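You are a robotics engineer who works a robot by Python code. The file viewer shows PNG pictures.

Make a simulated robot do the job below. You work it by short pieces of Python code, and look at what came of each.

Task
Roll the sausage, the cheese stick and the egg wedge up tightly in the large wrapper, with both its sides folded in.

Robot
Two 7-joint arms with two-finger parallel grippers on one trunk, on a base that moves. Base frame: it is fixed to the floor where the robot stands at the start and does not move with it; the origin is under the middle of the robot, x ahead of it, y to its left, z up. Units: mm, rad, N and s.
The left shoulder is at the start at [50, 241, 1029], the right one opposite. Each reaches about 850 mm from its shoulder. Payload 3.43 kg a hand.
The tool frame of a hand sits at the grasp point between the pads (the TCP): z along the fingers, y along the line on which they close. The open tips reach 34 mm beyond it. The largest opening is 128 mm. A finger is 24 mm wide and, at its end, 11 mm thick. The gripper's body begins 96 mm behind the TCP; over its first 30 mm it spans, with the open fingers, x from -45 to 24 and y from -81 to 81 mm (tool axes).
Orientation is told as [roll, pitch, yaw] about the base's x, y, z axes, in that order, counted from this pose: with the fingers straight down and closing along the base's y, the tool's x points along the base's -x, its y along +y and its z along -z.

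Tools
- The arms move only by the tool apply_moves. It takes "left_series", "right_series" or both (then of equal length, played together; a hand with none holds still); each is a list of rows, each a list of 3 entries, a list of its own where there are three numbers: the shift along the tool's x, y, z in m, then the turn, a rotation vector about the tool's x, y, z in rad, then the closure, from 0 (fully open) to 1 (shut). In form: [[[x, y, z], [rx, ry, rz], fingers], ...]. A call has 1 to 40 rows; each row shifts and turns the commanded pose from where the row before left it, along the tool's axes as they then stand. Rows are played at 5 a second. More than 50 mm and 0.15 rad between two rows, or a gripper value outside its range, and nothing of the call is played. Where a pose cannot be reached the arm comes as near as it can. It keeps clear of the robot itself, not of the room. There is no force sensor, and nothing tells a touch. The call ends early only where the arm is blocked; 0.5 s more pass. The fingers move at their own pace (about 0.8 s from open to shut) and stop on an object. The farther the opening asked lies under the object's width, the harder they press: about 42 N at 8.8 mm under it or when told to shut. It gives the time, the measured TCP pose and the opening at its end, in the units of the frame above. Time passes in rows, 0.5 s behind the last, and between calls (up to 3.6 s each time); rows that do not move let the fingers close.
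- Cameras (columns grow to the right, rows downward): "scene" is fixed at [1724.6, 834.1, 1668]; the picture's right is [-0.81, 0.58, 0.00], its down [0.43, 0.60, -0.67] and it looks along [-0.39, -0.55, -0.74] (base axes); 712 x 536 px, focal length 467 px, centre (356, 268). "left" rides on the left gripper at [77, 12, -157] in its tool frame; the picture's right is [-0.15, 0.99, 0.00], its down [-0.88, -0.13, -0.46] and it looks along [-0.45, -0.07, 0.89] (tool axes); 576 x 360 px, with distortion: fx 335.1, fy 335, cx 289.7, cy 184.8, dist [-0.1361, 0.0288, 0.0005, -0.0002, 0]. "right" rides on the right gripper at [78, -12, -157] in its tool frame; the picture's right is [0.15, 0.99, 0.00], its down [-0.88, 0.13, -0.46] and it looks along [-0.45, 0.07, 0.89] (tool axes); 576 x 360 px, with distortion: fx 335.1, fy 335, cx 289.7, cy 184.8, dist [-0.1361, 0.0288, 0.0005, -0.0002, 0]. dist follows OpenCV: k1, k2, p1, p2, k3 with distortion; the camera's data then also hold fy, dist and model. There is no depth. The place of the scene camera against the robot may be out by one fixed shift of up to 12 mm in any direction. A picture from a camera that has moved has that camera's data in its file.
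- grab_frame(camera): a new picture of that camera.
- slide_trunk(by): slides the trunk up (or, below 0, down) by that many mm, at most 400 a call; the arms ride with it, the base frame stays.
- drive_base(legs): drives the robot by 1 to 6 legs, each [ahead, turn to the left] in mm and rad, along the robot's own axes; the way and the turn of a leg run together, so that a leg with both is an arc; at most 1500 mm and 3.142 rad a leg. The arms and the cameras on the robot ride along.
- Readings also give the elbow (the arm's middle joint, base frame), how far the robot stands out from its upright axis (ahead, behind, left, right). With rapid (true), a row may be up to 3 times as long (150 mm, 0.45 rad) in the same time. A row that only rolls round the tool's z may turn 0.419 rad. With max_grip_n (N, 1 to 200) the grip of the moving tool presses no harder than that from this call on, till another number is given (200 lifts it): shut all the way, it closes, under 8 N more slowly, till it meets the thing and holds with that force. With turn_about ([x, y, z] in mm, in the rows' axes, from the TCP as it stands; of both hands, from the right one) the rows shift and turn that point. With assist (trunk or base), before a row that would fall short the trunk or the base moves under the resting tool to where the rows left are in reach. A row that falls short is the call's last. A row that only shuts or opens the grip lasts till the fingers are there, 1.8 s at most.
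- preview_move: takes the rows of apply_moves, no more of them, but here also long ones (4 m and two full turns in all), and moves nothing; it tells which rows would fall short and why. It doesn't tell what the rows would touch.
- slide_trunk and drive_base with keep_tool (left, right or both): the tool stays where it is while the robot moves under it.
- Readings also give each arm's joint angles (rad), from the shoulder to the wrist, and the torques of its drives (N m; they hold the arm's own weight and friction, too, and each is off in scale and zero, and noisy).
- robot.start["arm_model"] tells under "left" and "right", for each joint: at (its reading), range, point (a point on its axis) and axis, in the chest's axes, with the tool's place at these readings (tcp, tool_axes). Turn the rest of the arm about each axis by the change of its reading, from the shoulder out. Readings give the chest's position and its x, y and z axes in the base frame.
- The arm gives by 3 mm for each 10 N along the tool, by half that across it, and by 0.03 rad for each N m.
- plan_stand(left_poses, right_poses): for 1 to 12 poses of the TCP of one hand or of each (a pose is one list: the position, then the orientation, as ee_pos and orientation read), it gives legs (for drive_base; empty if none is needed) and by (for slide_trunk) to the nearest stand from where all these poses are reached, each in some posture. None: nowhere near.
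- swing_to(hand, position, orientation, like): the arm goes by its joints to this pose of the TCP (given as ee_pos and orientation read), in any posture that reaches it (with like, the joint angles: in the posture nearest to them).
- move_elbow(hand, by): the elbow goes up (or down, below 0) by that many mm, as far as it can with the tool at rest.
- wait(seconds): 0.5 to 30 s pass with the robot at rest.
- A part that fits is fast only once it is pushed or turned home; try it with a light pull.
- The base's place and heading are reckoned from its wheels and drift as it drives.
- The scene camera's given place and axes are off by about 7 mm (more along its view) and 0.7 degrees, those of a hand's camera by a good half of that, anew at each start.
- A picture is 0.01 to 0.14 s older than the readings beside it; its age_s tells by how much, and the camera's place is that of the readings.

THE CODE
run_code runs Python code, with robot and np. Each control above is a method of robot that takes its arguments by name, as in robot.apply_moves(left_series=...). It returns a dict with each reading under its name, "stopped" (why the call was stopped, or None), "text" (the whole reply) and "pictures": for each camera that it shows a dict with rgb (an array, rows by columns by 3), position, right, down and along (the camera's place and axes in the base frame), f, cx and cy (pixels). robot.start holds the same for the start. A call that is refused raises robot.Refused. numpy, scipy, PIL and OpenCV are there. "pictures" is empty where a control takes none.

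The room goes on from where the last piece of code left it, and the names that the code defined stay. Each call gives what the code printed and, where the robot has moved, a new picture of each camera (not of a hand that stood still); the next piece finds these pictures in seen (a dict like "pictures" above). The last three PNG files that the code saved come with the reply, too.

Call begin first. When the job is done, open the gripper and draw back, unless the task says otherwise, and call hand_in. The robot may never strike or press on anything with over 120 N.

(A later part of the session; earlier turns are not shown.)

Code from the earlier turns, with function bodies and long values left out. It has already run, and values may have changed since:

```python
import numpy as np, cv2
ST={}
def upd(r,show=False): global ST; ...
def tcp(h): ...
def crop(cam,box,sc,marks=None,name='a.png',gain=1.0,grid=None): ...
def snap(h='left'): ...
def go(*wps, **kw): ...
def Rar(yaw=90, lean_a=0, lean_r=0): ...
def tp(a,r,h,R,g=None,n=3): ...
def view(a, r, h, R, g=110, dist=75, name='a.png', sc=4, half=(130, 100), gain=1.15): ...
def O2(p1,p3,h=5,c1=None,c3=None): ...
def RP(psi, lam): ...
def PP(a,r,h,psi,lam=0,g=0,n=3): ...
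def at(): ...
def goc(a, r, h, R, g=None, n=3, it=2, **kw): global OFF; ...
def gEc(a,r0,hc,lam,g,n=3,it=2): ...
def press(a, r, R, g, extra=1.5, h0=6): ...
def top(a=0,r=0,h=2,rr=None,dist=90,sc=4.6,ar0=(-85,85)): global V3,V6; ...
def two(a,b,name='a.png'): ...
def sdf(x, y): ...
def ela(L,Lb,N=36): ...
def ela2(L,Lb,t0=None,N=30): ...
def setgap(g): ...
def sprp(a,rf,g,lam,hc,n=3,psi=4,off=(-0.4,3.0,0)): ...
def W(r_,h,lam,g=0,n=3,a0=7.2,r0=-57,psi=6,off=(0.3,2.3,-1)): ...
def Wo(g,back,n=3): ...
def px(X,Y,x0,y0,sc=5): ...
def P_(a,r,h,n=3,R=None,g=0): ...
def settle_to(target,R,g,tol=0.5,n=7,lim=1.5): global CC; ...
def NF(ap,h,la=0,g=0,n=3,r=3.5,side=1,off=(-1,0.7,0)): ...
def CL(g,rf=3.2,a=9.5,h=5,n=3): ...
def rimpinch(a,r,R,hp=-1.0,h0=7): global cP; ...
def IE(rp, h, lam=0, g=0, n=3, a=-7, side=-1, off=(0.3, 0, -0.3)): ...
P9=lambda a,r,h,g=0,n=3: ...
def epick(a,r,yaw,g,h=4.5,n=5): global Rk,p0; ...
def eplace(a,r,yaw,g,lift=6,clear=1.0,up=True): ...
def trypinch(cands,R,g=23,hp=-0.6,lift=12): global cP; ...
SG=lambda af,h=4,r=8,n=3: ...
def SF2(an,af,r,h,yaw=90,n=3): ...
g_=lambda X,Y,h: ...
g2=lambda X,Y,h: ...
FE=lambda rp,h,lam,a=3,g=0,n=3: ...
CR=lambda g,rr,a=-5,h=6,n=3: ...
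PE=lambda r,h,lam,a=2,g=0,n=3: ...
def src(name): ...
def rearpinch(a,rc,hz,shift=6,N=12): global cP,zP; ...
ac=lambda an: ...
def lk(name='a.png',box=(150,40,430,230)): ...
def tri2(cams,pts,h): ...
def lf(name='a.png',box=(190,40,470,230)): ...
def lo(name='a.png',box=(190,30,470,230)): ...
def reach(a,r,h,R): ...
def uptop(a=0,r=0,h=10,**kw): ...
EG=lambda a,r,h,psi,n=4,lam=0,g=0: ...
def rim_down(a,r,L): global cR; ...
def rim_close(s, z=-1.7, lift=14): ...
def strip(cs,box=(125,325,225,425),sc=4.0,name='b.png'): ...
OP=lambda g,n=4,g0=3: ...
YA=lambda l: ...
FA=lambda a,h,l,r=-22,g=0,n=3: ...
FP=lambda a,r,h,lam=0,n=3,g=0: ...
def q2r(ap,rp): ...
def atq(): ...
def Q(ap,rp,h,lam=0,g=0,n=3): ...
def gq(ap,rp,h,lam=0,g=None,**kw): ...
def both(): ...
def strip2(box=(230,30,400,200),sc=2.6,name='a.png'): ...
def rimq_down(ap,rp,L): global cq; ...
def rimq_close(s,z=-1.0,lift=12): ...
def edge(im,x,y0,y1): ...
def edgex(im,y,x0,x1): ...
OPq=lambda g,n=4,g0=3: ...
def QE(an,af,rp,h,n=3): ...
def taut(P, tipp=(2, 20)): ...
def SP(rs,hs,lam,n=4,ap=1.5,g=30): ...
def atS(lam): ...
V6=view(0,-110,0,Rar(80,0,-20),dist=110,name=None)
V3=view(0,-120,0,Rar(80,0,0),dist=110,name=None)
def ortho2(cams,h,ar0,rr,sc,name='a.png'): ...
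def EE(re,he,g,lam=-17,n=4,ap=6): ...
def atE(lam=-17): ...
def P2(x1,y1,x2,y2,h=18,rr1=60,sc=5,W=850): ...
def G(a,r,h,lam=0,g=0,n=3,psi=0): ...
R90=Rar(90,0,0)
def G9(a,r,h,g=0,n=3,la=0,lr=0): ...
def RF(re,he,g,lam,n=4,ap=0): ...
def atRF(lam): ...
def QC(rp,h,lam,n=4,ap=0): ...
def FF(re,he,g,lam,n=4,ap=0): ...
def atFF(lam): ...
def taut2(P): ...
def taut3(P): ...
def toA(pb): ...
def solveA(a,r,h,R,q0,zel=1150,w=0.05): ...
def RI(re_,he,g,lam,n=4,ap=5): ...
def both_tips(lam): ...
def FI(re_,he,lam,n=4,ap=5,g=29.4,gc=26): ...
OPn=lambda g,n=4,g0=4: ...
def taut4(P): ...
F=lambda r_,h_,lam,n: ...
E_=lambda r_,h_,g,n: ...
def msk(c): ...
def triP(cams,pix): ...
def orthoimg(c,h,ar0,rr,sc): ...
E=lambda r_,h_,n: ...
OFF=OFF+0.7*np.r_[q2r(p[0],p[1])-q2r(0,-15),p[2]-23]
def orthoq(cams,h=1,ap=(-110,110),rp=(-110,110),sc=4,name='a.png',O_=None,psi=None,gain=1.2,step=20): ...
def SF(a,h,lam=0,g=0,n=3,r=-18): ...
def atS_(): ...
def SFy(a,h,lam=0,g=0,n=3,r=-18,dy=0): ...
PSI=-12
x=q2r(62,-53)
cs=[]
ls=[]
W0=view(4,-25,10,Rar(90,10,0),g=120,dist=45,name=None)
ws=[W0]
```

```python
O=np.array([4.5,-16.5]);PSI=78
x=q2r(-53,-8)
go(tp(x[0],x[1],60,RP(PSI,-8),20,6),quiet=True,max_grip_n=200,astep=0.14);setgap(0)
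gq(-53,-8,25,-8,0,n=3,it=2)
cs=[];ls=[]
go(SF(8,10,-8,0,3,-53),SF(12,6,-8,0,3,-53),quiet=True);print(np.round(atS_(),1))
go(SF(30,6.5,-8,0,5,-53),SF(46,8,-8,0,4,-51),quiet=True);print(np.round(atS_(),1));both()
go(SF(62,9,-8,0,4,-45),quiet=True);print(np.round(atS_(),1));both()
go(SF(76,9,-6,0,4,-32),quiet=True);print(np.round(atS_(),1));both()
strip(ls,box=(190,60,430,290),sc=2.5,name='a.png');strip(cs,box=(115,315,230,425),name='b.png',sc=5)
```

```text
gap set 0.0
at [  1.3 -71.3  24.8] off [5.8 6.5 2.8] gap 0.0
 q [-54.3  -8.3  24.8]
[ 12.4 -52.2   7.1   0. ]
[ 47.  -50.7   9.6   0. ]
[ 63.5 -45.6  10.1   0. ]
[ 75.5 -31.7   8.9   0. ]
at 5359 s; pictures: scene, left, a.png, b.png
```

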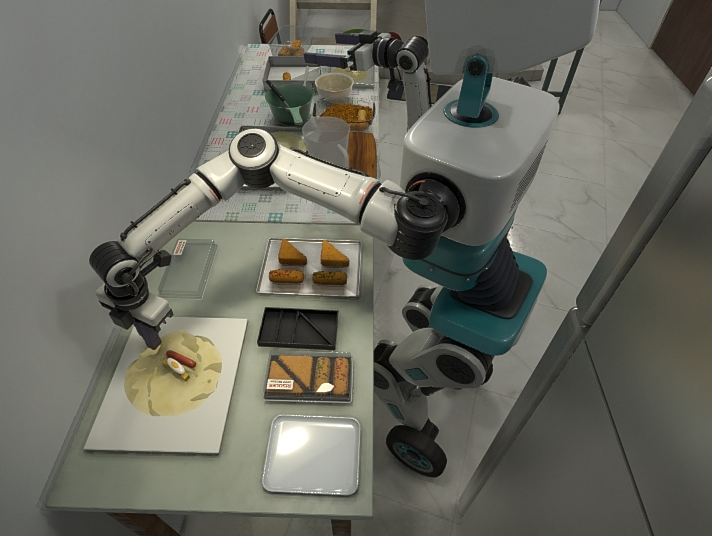

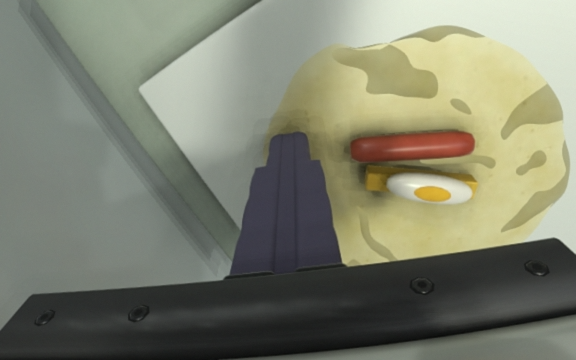

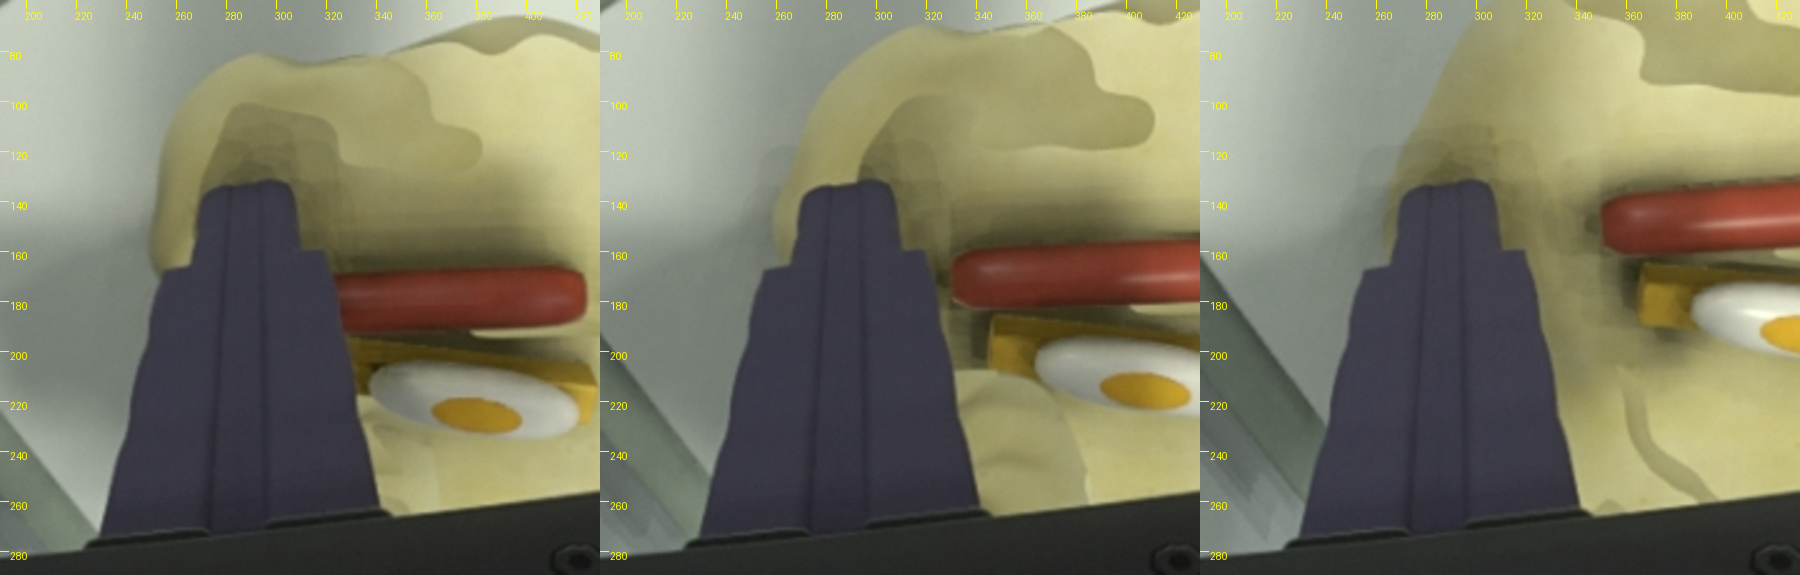

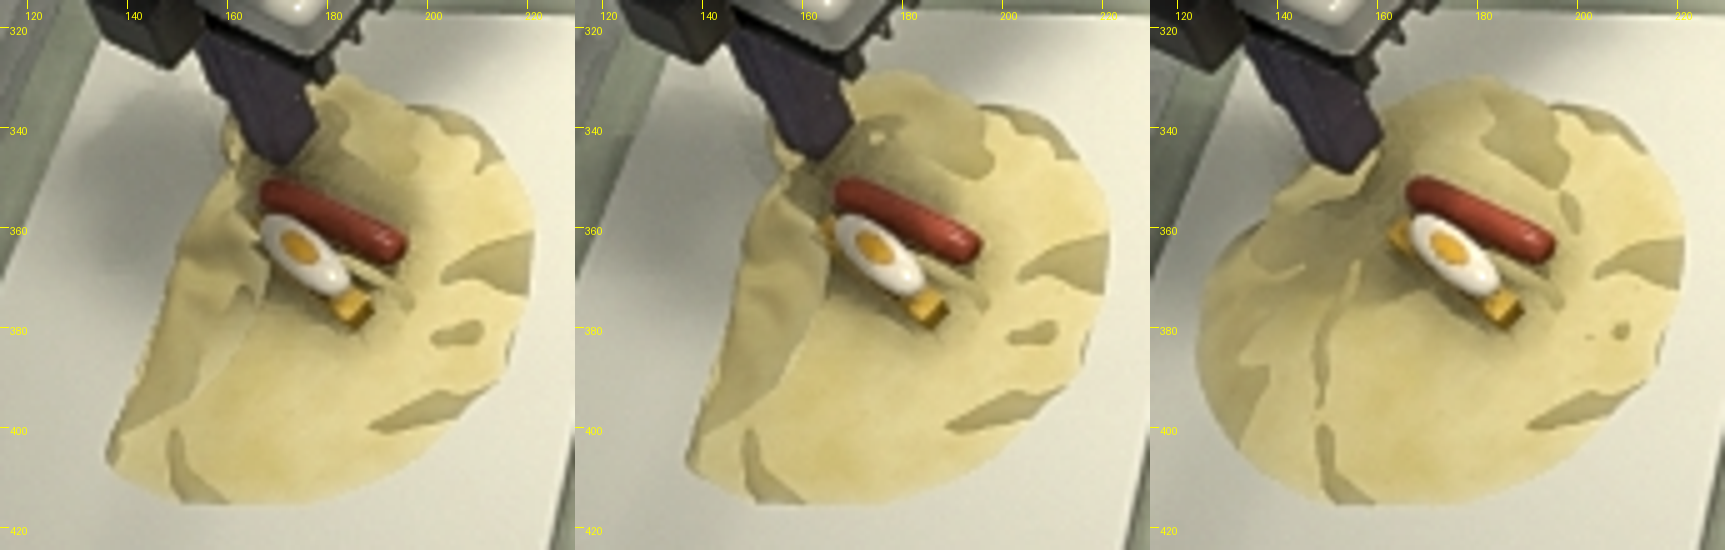

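```python
go(SF(76,50,-3,0,4,-32),quiet=True)
O=np.array([4.5,-16.5]);PSI=-12
x=q2r(-12,-13)
go(tp(x[0],x[1],60,RP(PSI,0),60,9),quiet=True,astep=0.14,max_grip_n=200);setgap(60);print(ST['left_elbow'])
gq(-12,-12,30,0,60,n=3,it=2)
gq(-12,-12,10,0,60,n=4,it=2)
cs=[];ls=[]
go(Q(-12,-12,2,0,60,3),Q(-12,-12,-1.3,0,60,3),quiet=True);print(atq());both()
go(Q(-12,-12,-1.3,0,66,5),Q(-12,-12,-1.3,0,66,2),quiet=True);print(atq(),ST['left_finger_gap']);both()
go(Q(-12,-12,-1.3,0,71,5),Q(-12,-12,-1.3,0,71,2),quiet=True);print(atq(),ST['left_finger_gap']);both()
go(Q(-12,-12,6,0,71,2),Q(-12,-12,45,0,71,4),quiet=True)
strip(ls,box=(190,50,400,240),sc=2.8,name='b.png')
uptop(4,-16,h=8);orthoq([V3,V6],h=10,ap=(-100,100),rp=(-100,100),sc=4.4,psi=-12)
```

```text
gap set 60.4
[1455.3, 172.0, 1216.8]
at [ -9.3 -26.3  30. ] off [6.4 7.1 3.1] gap 60.4
 q [-11.5 -12.5  30. ]
at [-10.1 -25.    9.9] off [7.4 5.3 3. ] gap 60.4
 q [-12.5 -11.3   9.9]
[-14.1 -11.5   0.8]
[-14.  -11.9   0.9] 66.1
[-14.  -11.5   0.7] 70.5
at 5379 s; pictures: scene, left, b.png, a.png
```

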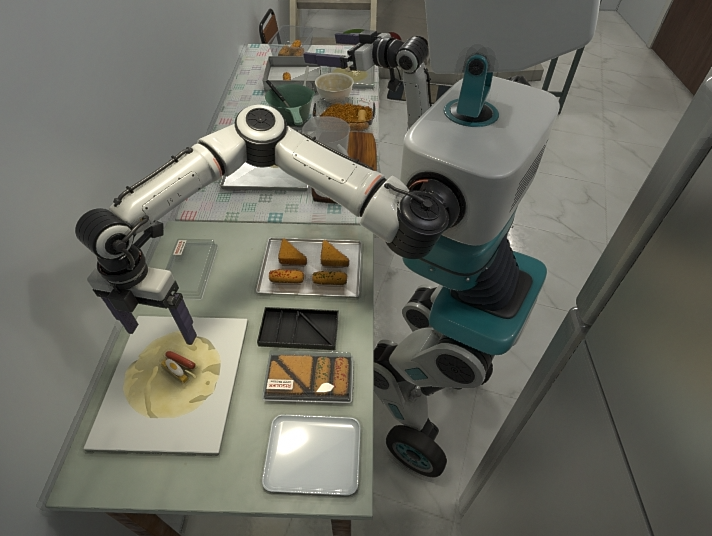

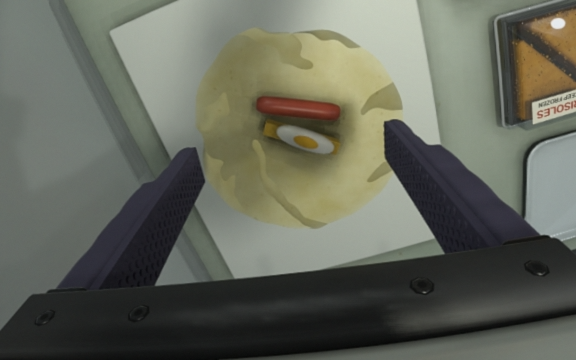

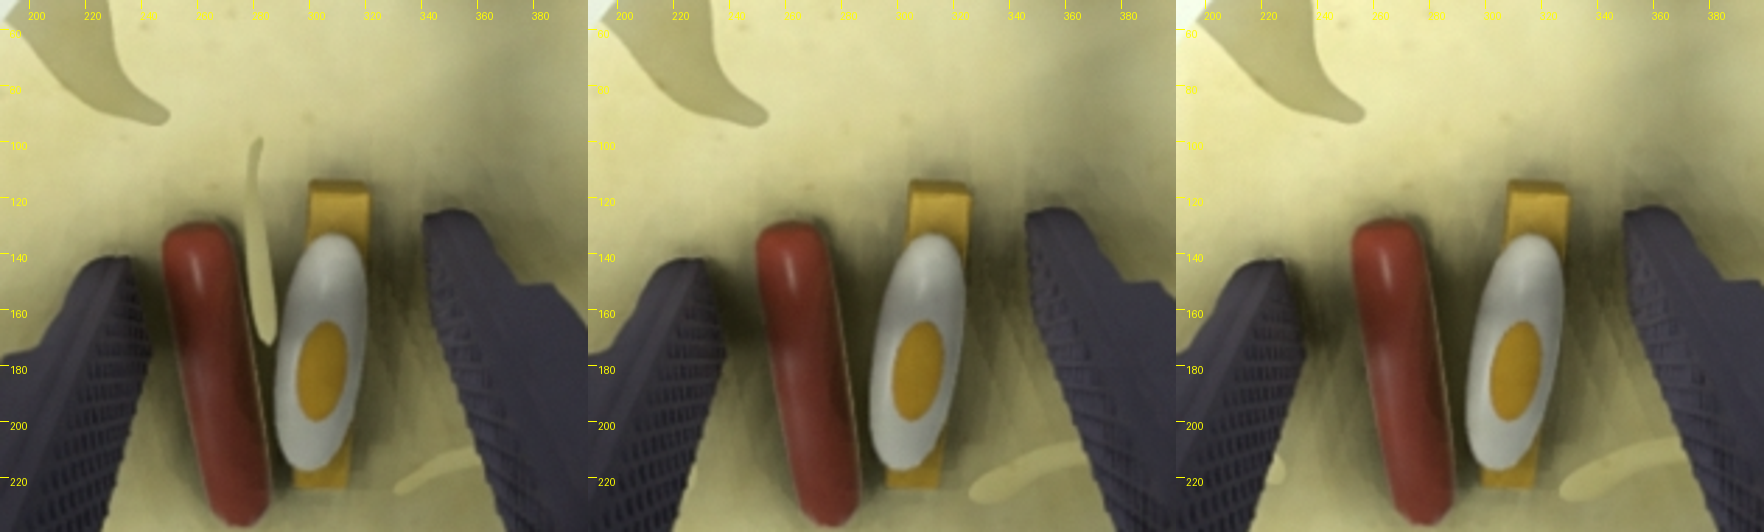

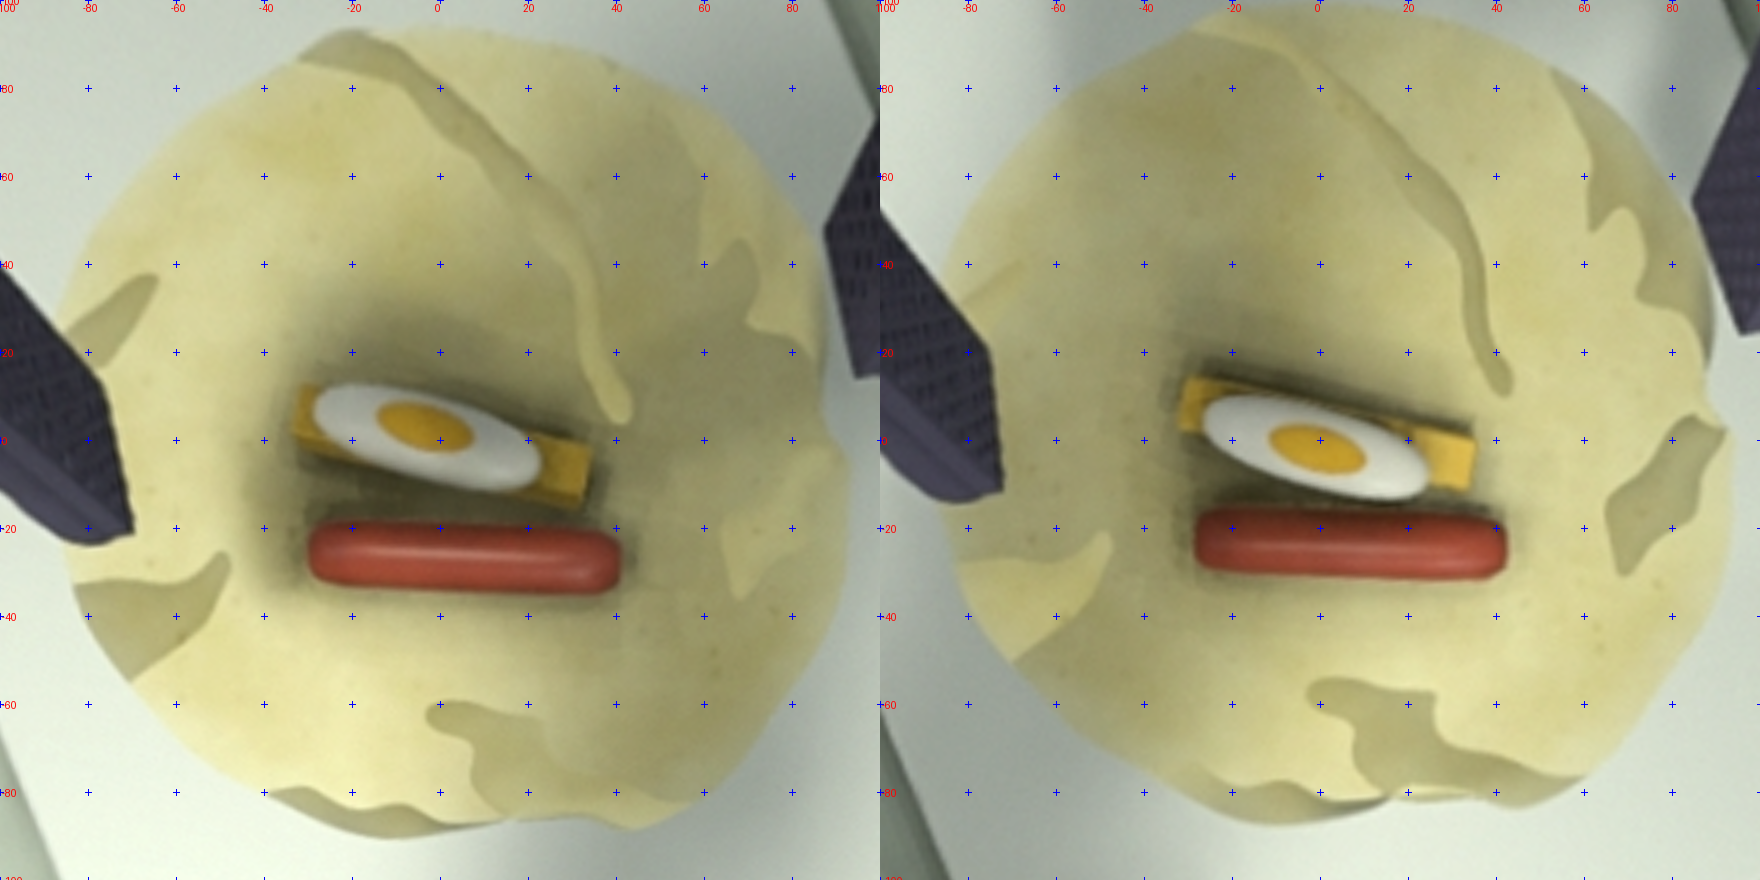

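```python
upd(robot.wait(seconds=0.5));V3=snap()
orthoq([V3],h=12.3,ap=(-50,55),rp=(-45,25),sc=10,psi=-12,step=10,name='b.png')
O12=np.array([4.5,-16.5])
def w12(ap,rp):
    t=np.radians(-12);return O12+np.array([ap*np.cos(t)-rp*np.sin(t),ap*np.sin(t)+rp*np.cos(t)])
O=w12(0.5,-0.5);PSI=67
x=q2r(8.5,0)
go(tp(x[0],x[1],60,RP(PSI,0),84,6),quiet=True,astep=0.14,max_grip_n=200);setgap(84);print(ST['left_elbow'])
gq(8.5,0,32,0,84,n=3,it=2)
gq(8.5,0,13,0,84,n=4,it=2)
cs=[];ls=[]
go(Q(8.5,0,7,0,84,3),Q(8.5,0,4,0,84,3),quiet=True);print(atq());both()
strip(ls,box=(170,50,410,220),sc=5,name='a.png')
```

```text
gap set 84.1
[1475.1, 167.1, 1179.4]
at [ 7.5 -8.5 33.3] off [5.5 8.  3.1] gap 84.1
 q [ 8.9  1.  33.3]
at [ 7.3 -8.6 15.3] off [6.4 6.5 4.5] gap 84.1
 q [ 8.8  1.1 15.3]
[ 7.8 -0.1  2.8]
at 5387 s; pictures: scene, left, b.png, a.png
```

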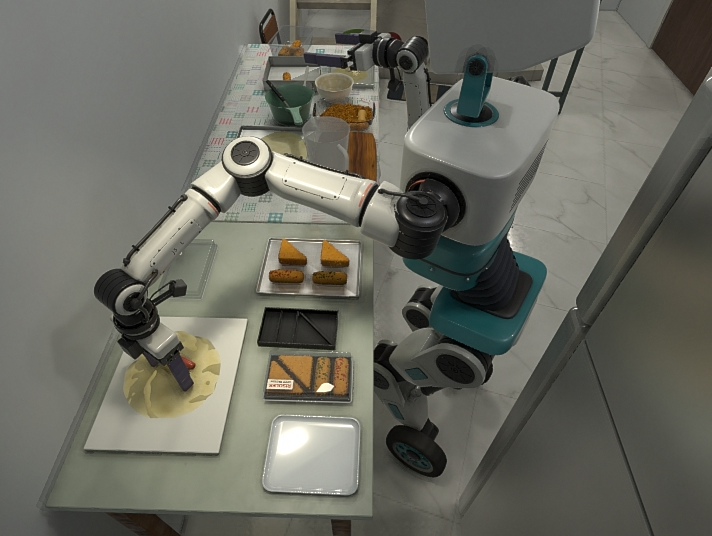

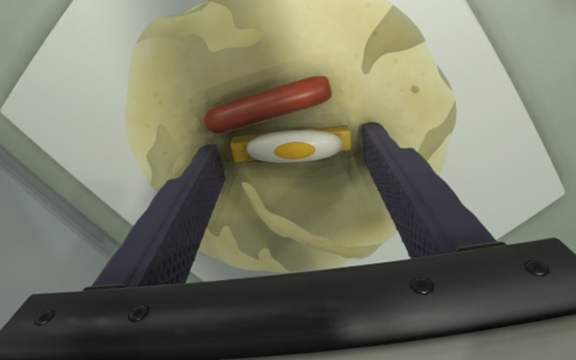

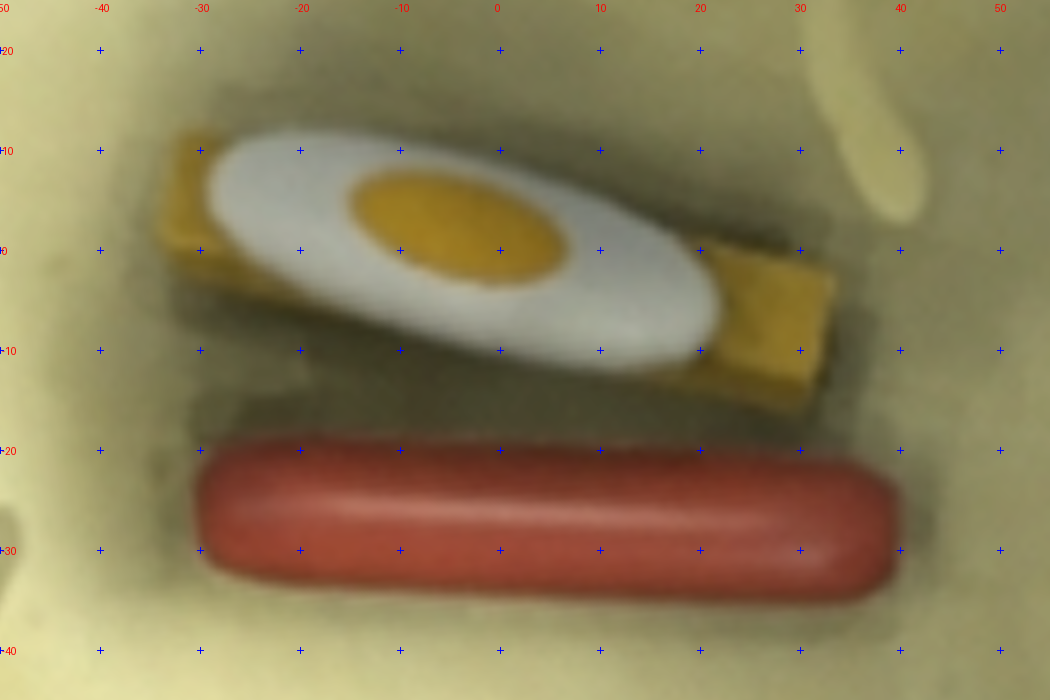

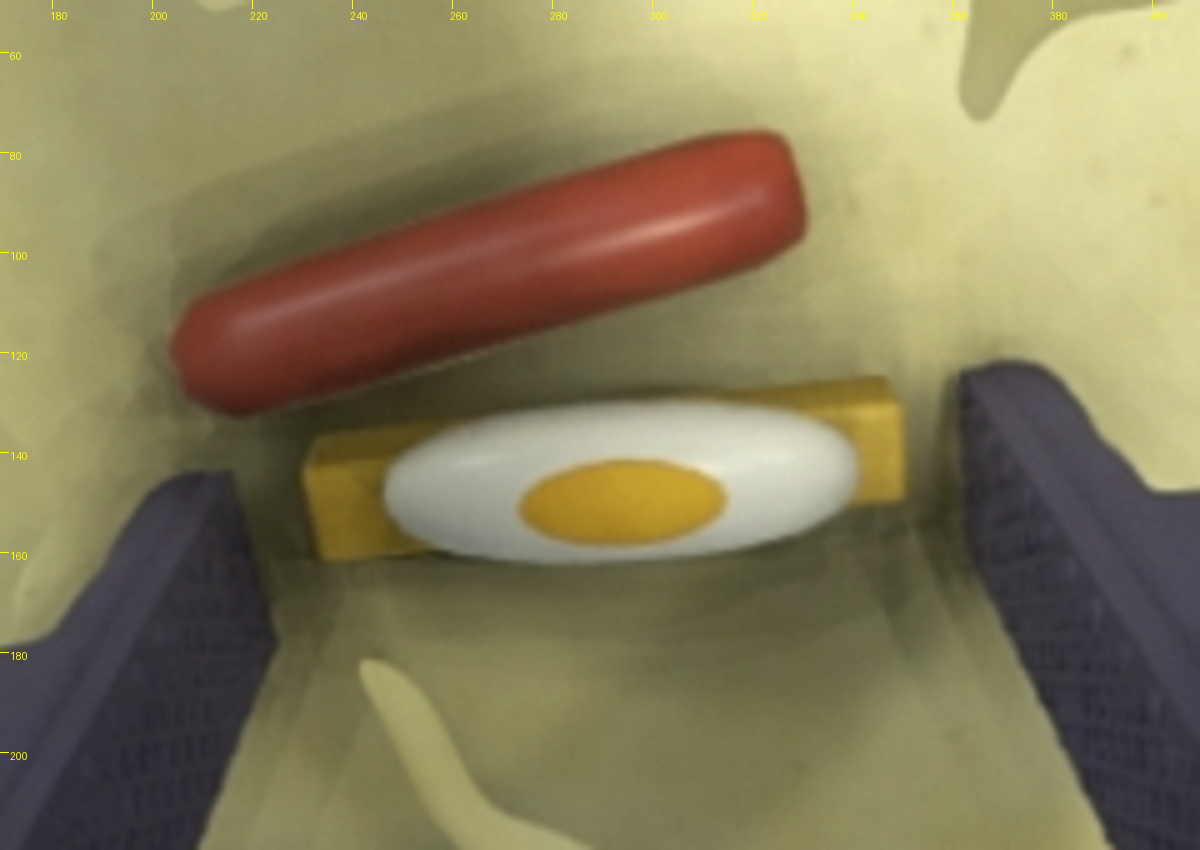

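```python
cs=[];ls=[]
go(Q(8.5,0.5,4.5,0,76,3),Q(8.5,0.7,4.5,0,70,3),quiet=True,max_grip_n=3)
go(Q(8.5,0.7,4.5,0,61,3),Q(8.5,0.7,4.5,0,61,5),quiet=True,max_grip_n=3);p0=atq();print(p0,ST['left_finger_gap']);both()
go(Q(8.5,0.7,8,0,61,3),quiet=True);print(atq())
O=w12(4.5,-12.4);PSI=76.5
go(Q(p0[0]+3,0,8,0,61,7),quiet=True);p=atq();print(p,ST['left_finger_gap']);both()
OFF=OFF+np.r_[q2r(p[0],p[1])-q2r(p0[0]+3,0),p[2]-8]*0.8
go(Q(p0[0]+0.3,0,p0[2]+2.5,0,61,4),quiet=True);print(atq());both()
strip(ls,box=(190,60,390,200),sc=3,name='a.png')
```

```text
[8.5 1.1 2.8] 67.5
[8.8 0.7 7.1]
[11.2  0.2  5.2] 67.5
[ 8.5 -0.5  7.2]
at 5394 s; pictures: scene, left, a.png
```

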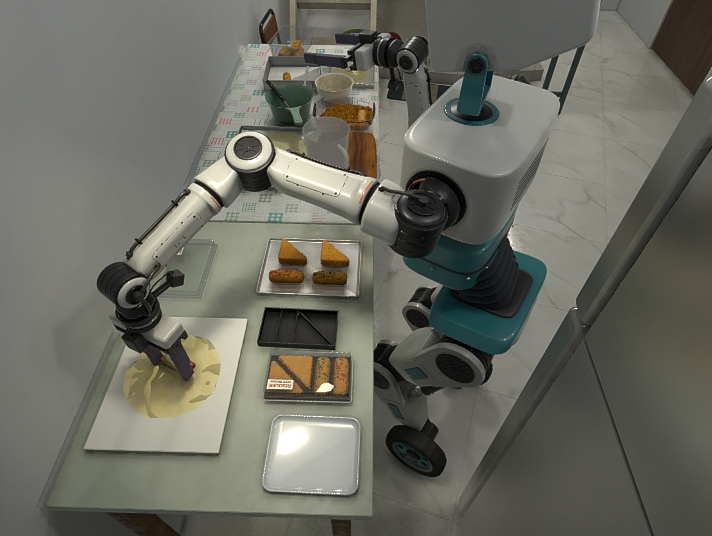

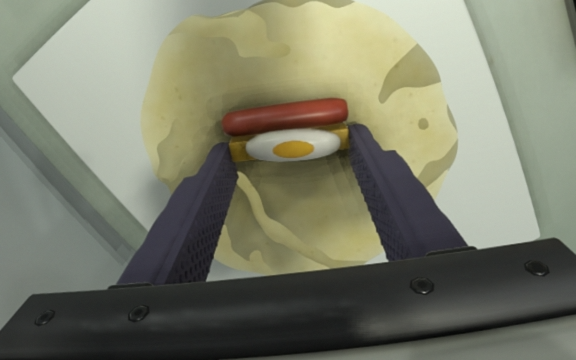

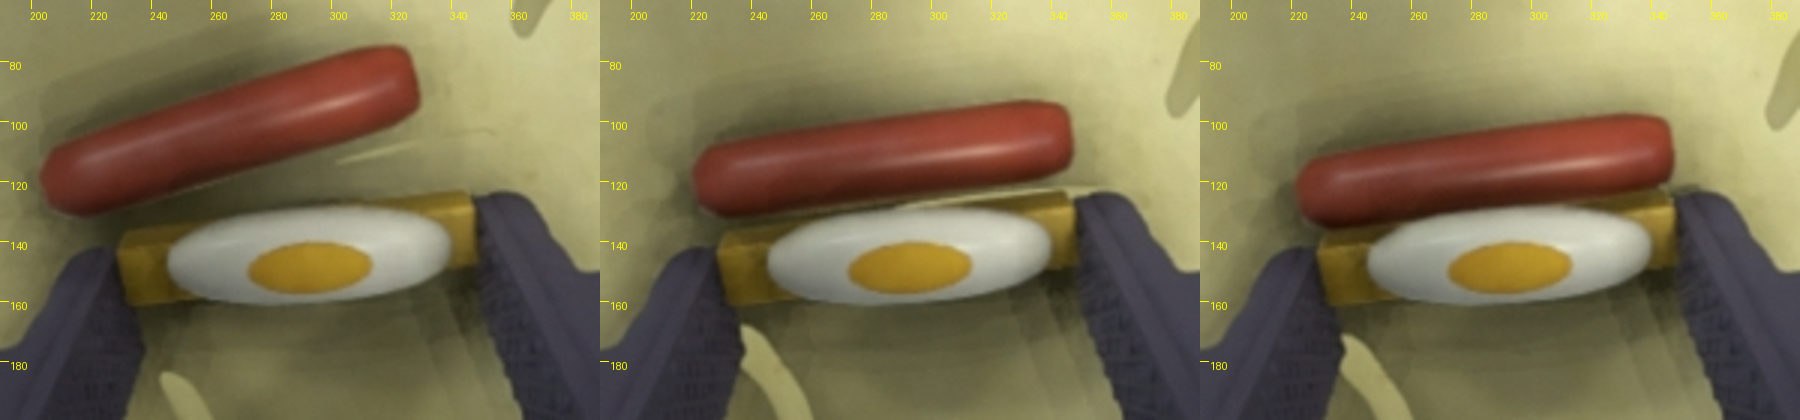

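```python
cs=[];ls=[]
OFF=OFF+np.array([0,0,1.3])
go(Q(p0[0]+2.6,0,p0[2]+2.5,0,61,3),Q(p0[0]+2.6,0,p0[2]-0.3,0,61,4),quiet=True);print(atq());both()
go(Q(p0[0]+2.6,0,p0[2],0,73,3),Q(p0[0]+2.6,0,p0[2],0,82,4),quiet=True,max_grip_n=20);print(atq(),ST['left_finger_gap']);both()
go(Q(p0[0]+2.6,0,45,0,84,5),quiet=True)
strip(ls,box=(190,60,390,200),sc=4,name='b.png')
def top2(a=4,r=-16,dist=90):
    global V3,V6
    go(tp(a,r,95,tcp('left')[1],None,3),quiet=True,max_grip_n=200)
    go(tp(a,r,95,Rar(90,0,0),110,5),quiet=True,astep=0.14)
    view(a,r+10,10,Rar(90,0,-24),dist=dist,name=None,g=125);upd(robot.wait(seconds=0.5));V6=snap()
    view(a,r,10,Rar(90,0,0),dist=dist,name=None,g=125);upd(robot.wait(seconds=0.5));V3=snap()
top2();O=O12.copy();PSI=-12
orthoq([V3,V6],h=10,ap=(-100,100),rp=(-100,100),sc=4.4,psi=-12)
```

```text
[12.5 -0.3  1.3]
[12.5 -0.3  1.4] 82.1
at 5405 s; pictures: scene, left, b.png, a.png
```

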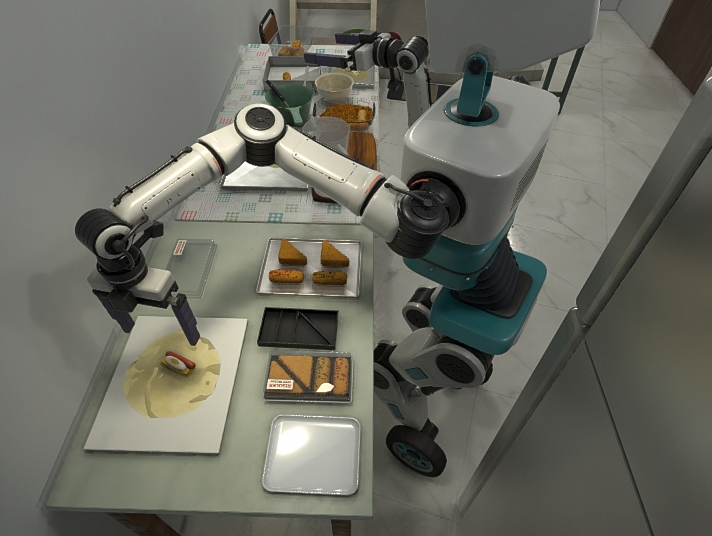

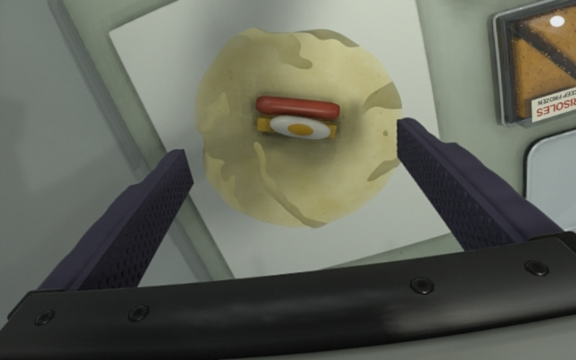

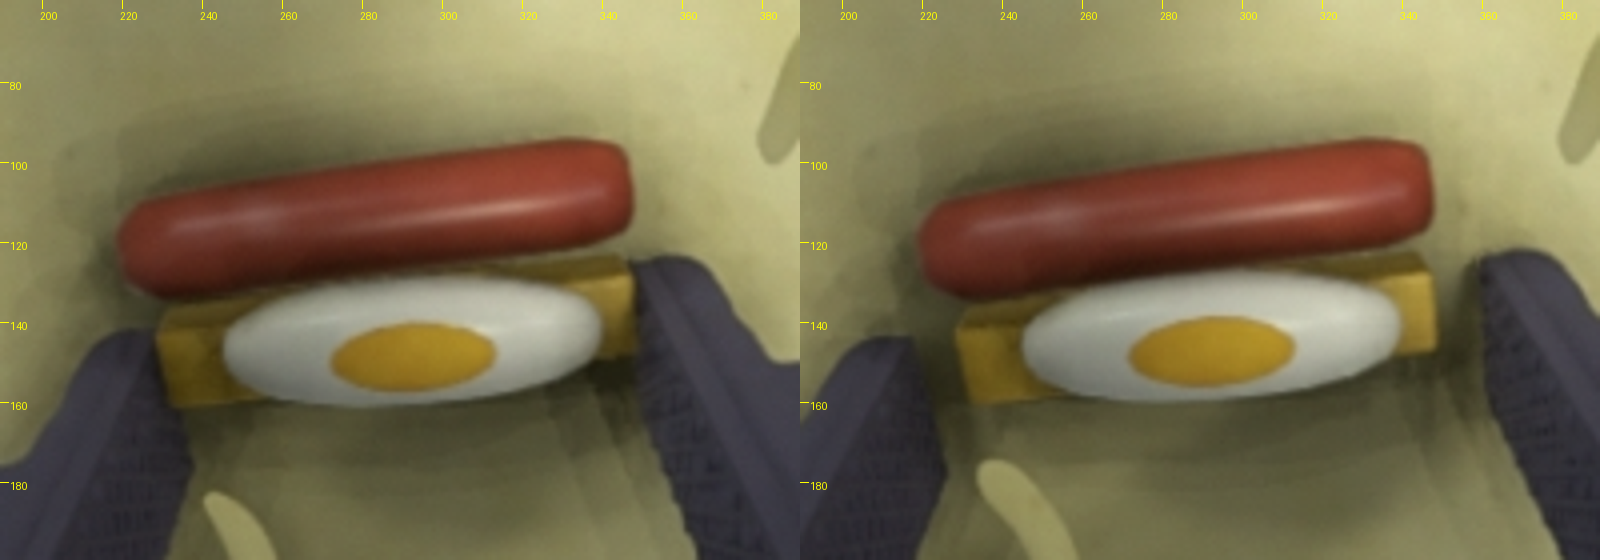

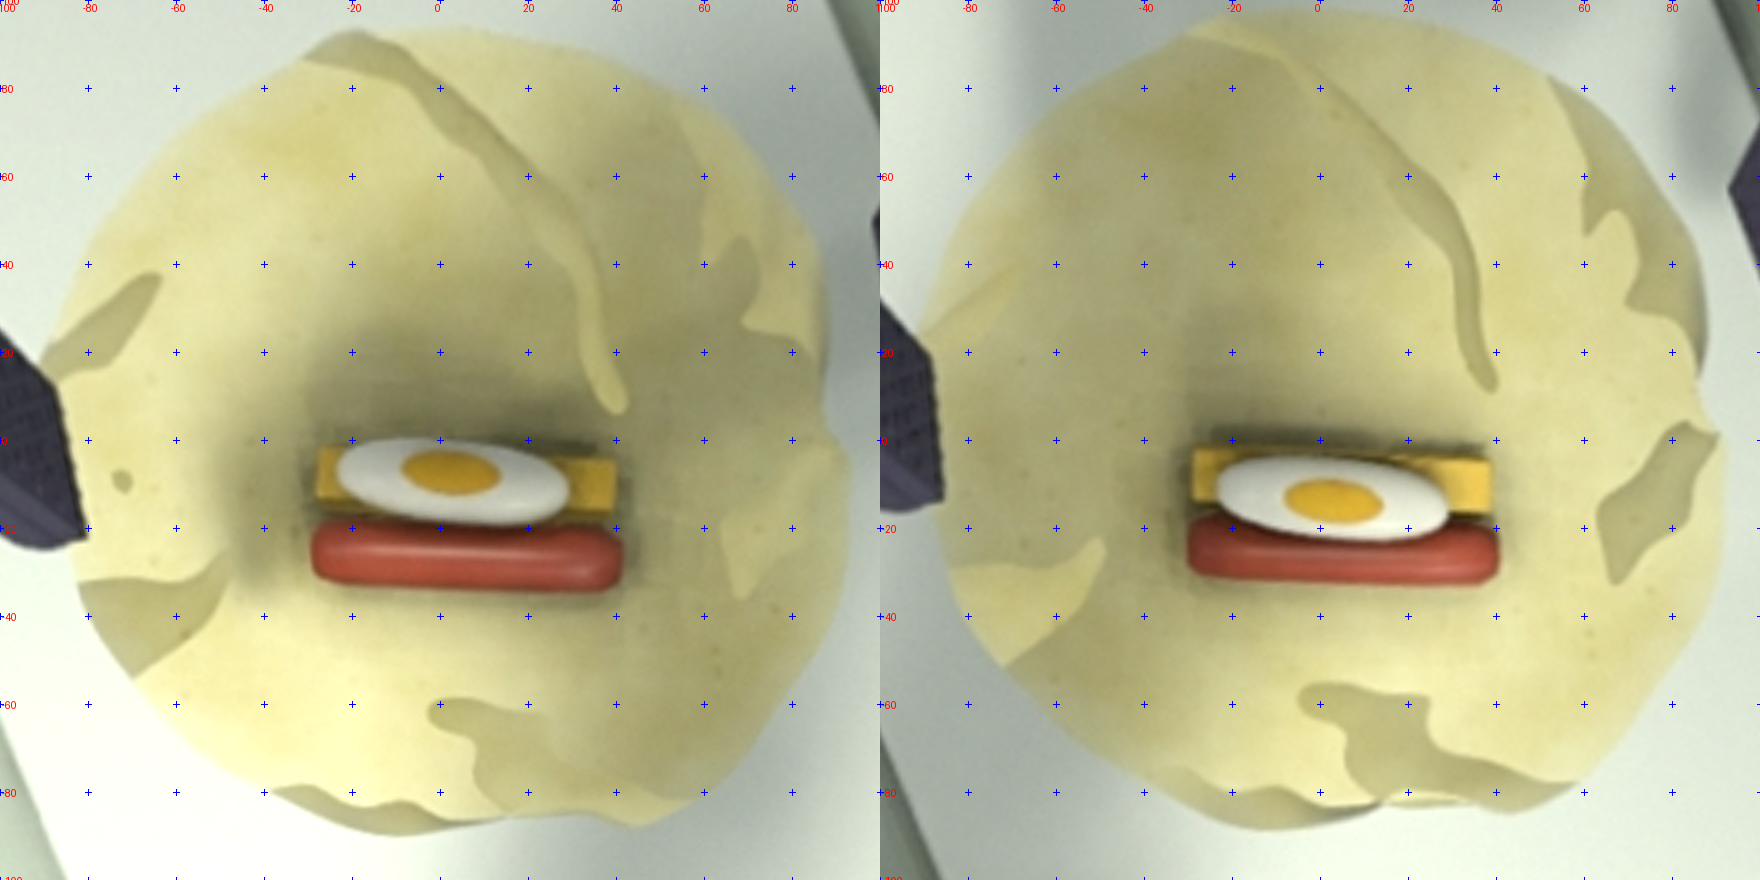

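```python
O=O12.copy();PSI=-13.3
x=q2r(6,-13)
go(tp(x[0],x[1],60,RP(PSI,0),54,8),quiet=True,astep=0.14,max_grip_n=200);setgap(54)
gq(6,-38+27,30,0,54,n=3,it=2)
gq(6,-38+27,9,0,54,n=4,it=2)
E=lambda r_,h_,n:EE(r_,h_,54,0,n,6)
cs=[];ls=[]
go(E(-36,3.5,3),quiet=True);print(atE(0));both()
go(E(-33.5,3.5,2),E(-30.3,7,4),quiet=True);print(atE(0));both()
go(E(-35,8,2),E(-37,45,4),quiet=True)
strip(ls,box=(200,60,370,230),sc=4,name='b.png')
PSI=-12
top2()
orthoq([V3,V6],h=1.3,ap=(-105,105),rp=(-100,105),sc=4.2,psi=-12)
```

```text
gap set 54.2
at [  8.6 -27.6  30.1] off [6.8 8.3 3. ] gap 54.2
 q [ 6.5 -9.9 30.1]
at [  7.3 -29.    7.4] off [5.3 7.3 1.8] gap 54.2
 q [  5.6 -11.5   7.4]
[  6.4 -36.3   4.5  54.2]
[  6.4 -30.8   6.7  54.2]
at 5423 s; pictures: scene, b.png, a.png
```

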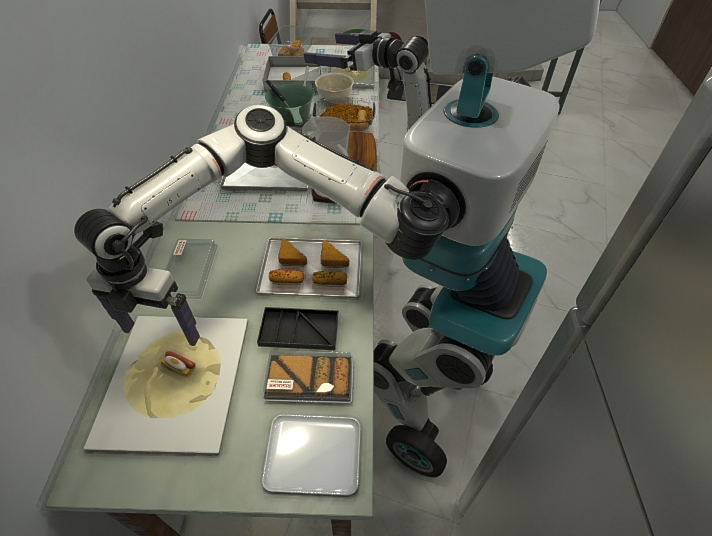

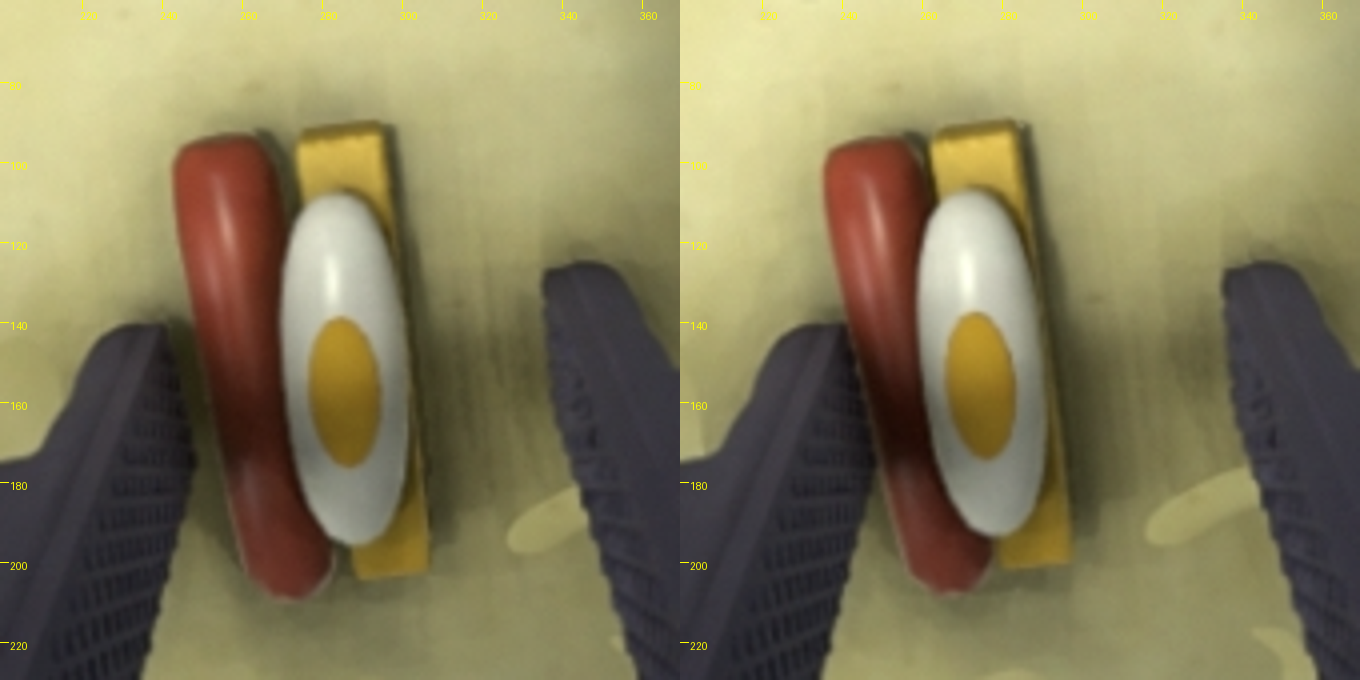

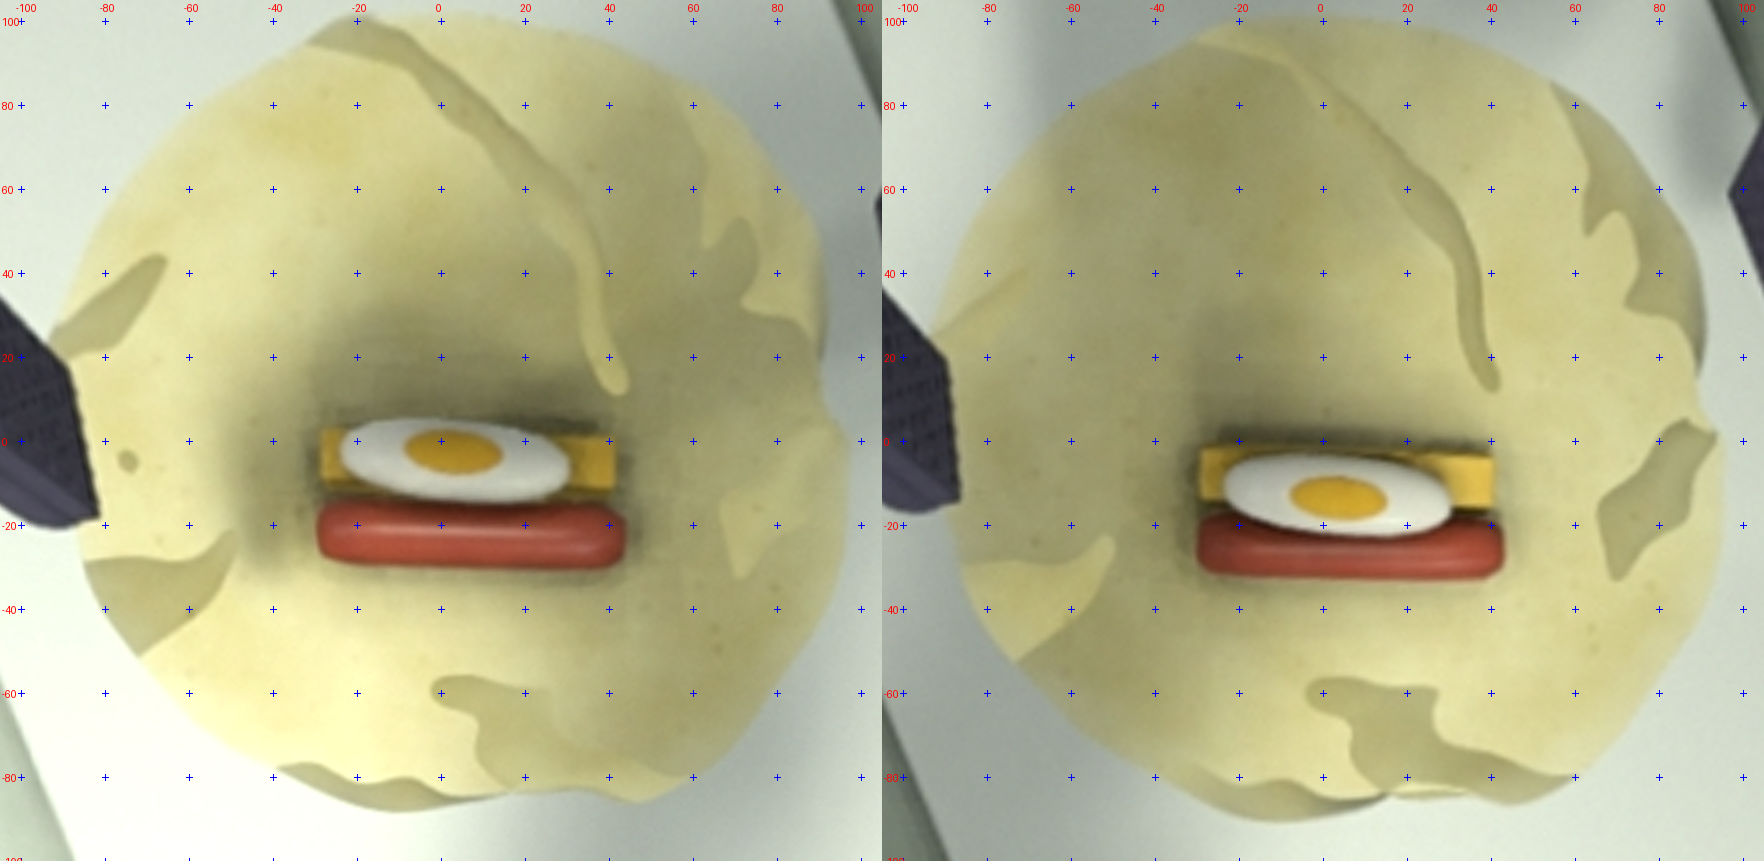

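```python
O=O12.copy();PSI=78
x=q2r(-16,84)
go(tp(x[0],x[1],80,RP(PSI,-3),30,6),quiet=True,max_grip_n=200,astep=0.14);print(ST['left_elbow'])
rimq_down(-16,88-3.5,-3)
cs=[];ls=[];both()
rimq_close(-1,z=-2);both()
strip(ls,box=(200,60,400,230),sc=4,name='a.png');strip(cs,box=(150,325,240,420),name='b.png',sc=6)
```

```text
[1436.7, 159.2, 1213.1]
gap set 22.9
at [-80.4 -15.8  18.6] off [6.4 6.1 2.4] gap 22.9
 q [-17.   83.2  18.6]
at [-83.2 -13.5   5.8] off [5.3 8.7 2.6] gap 22.9
 q [-15.3  86.4   5.8]
down [-17.5  83.2   0.5]
shut [-18.4  76.1   0.5] 1.7
up [-18.4  72.1  12.4] 1.6
at 5442 s; pictures: scene, left, a.png, b.png
```

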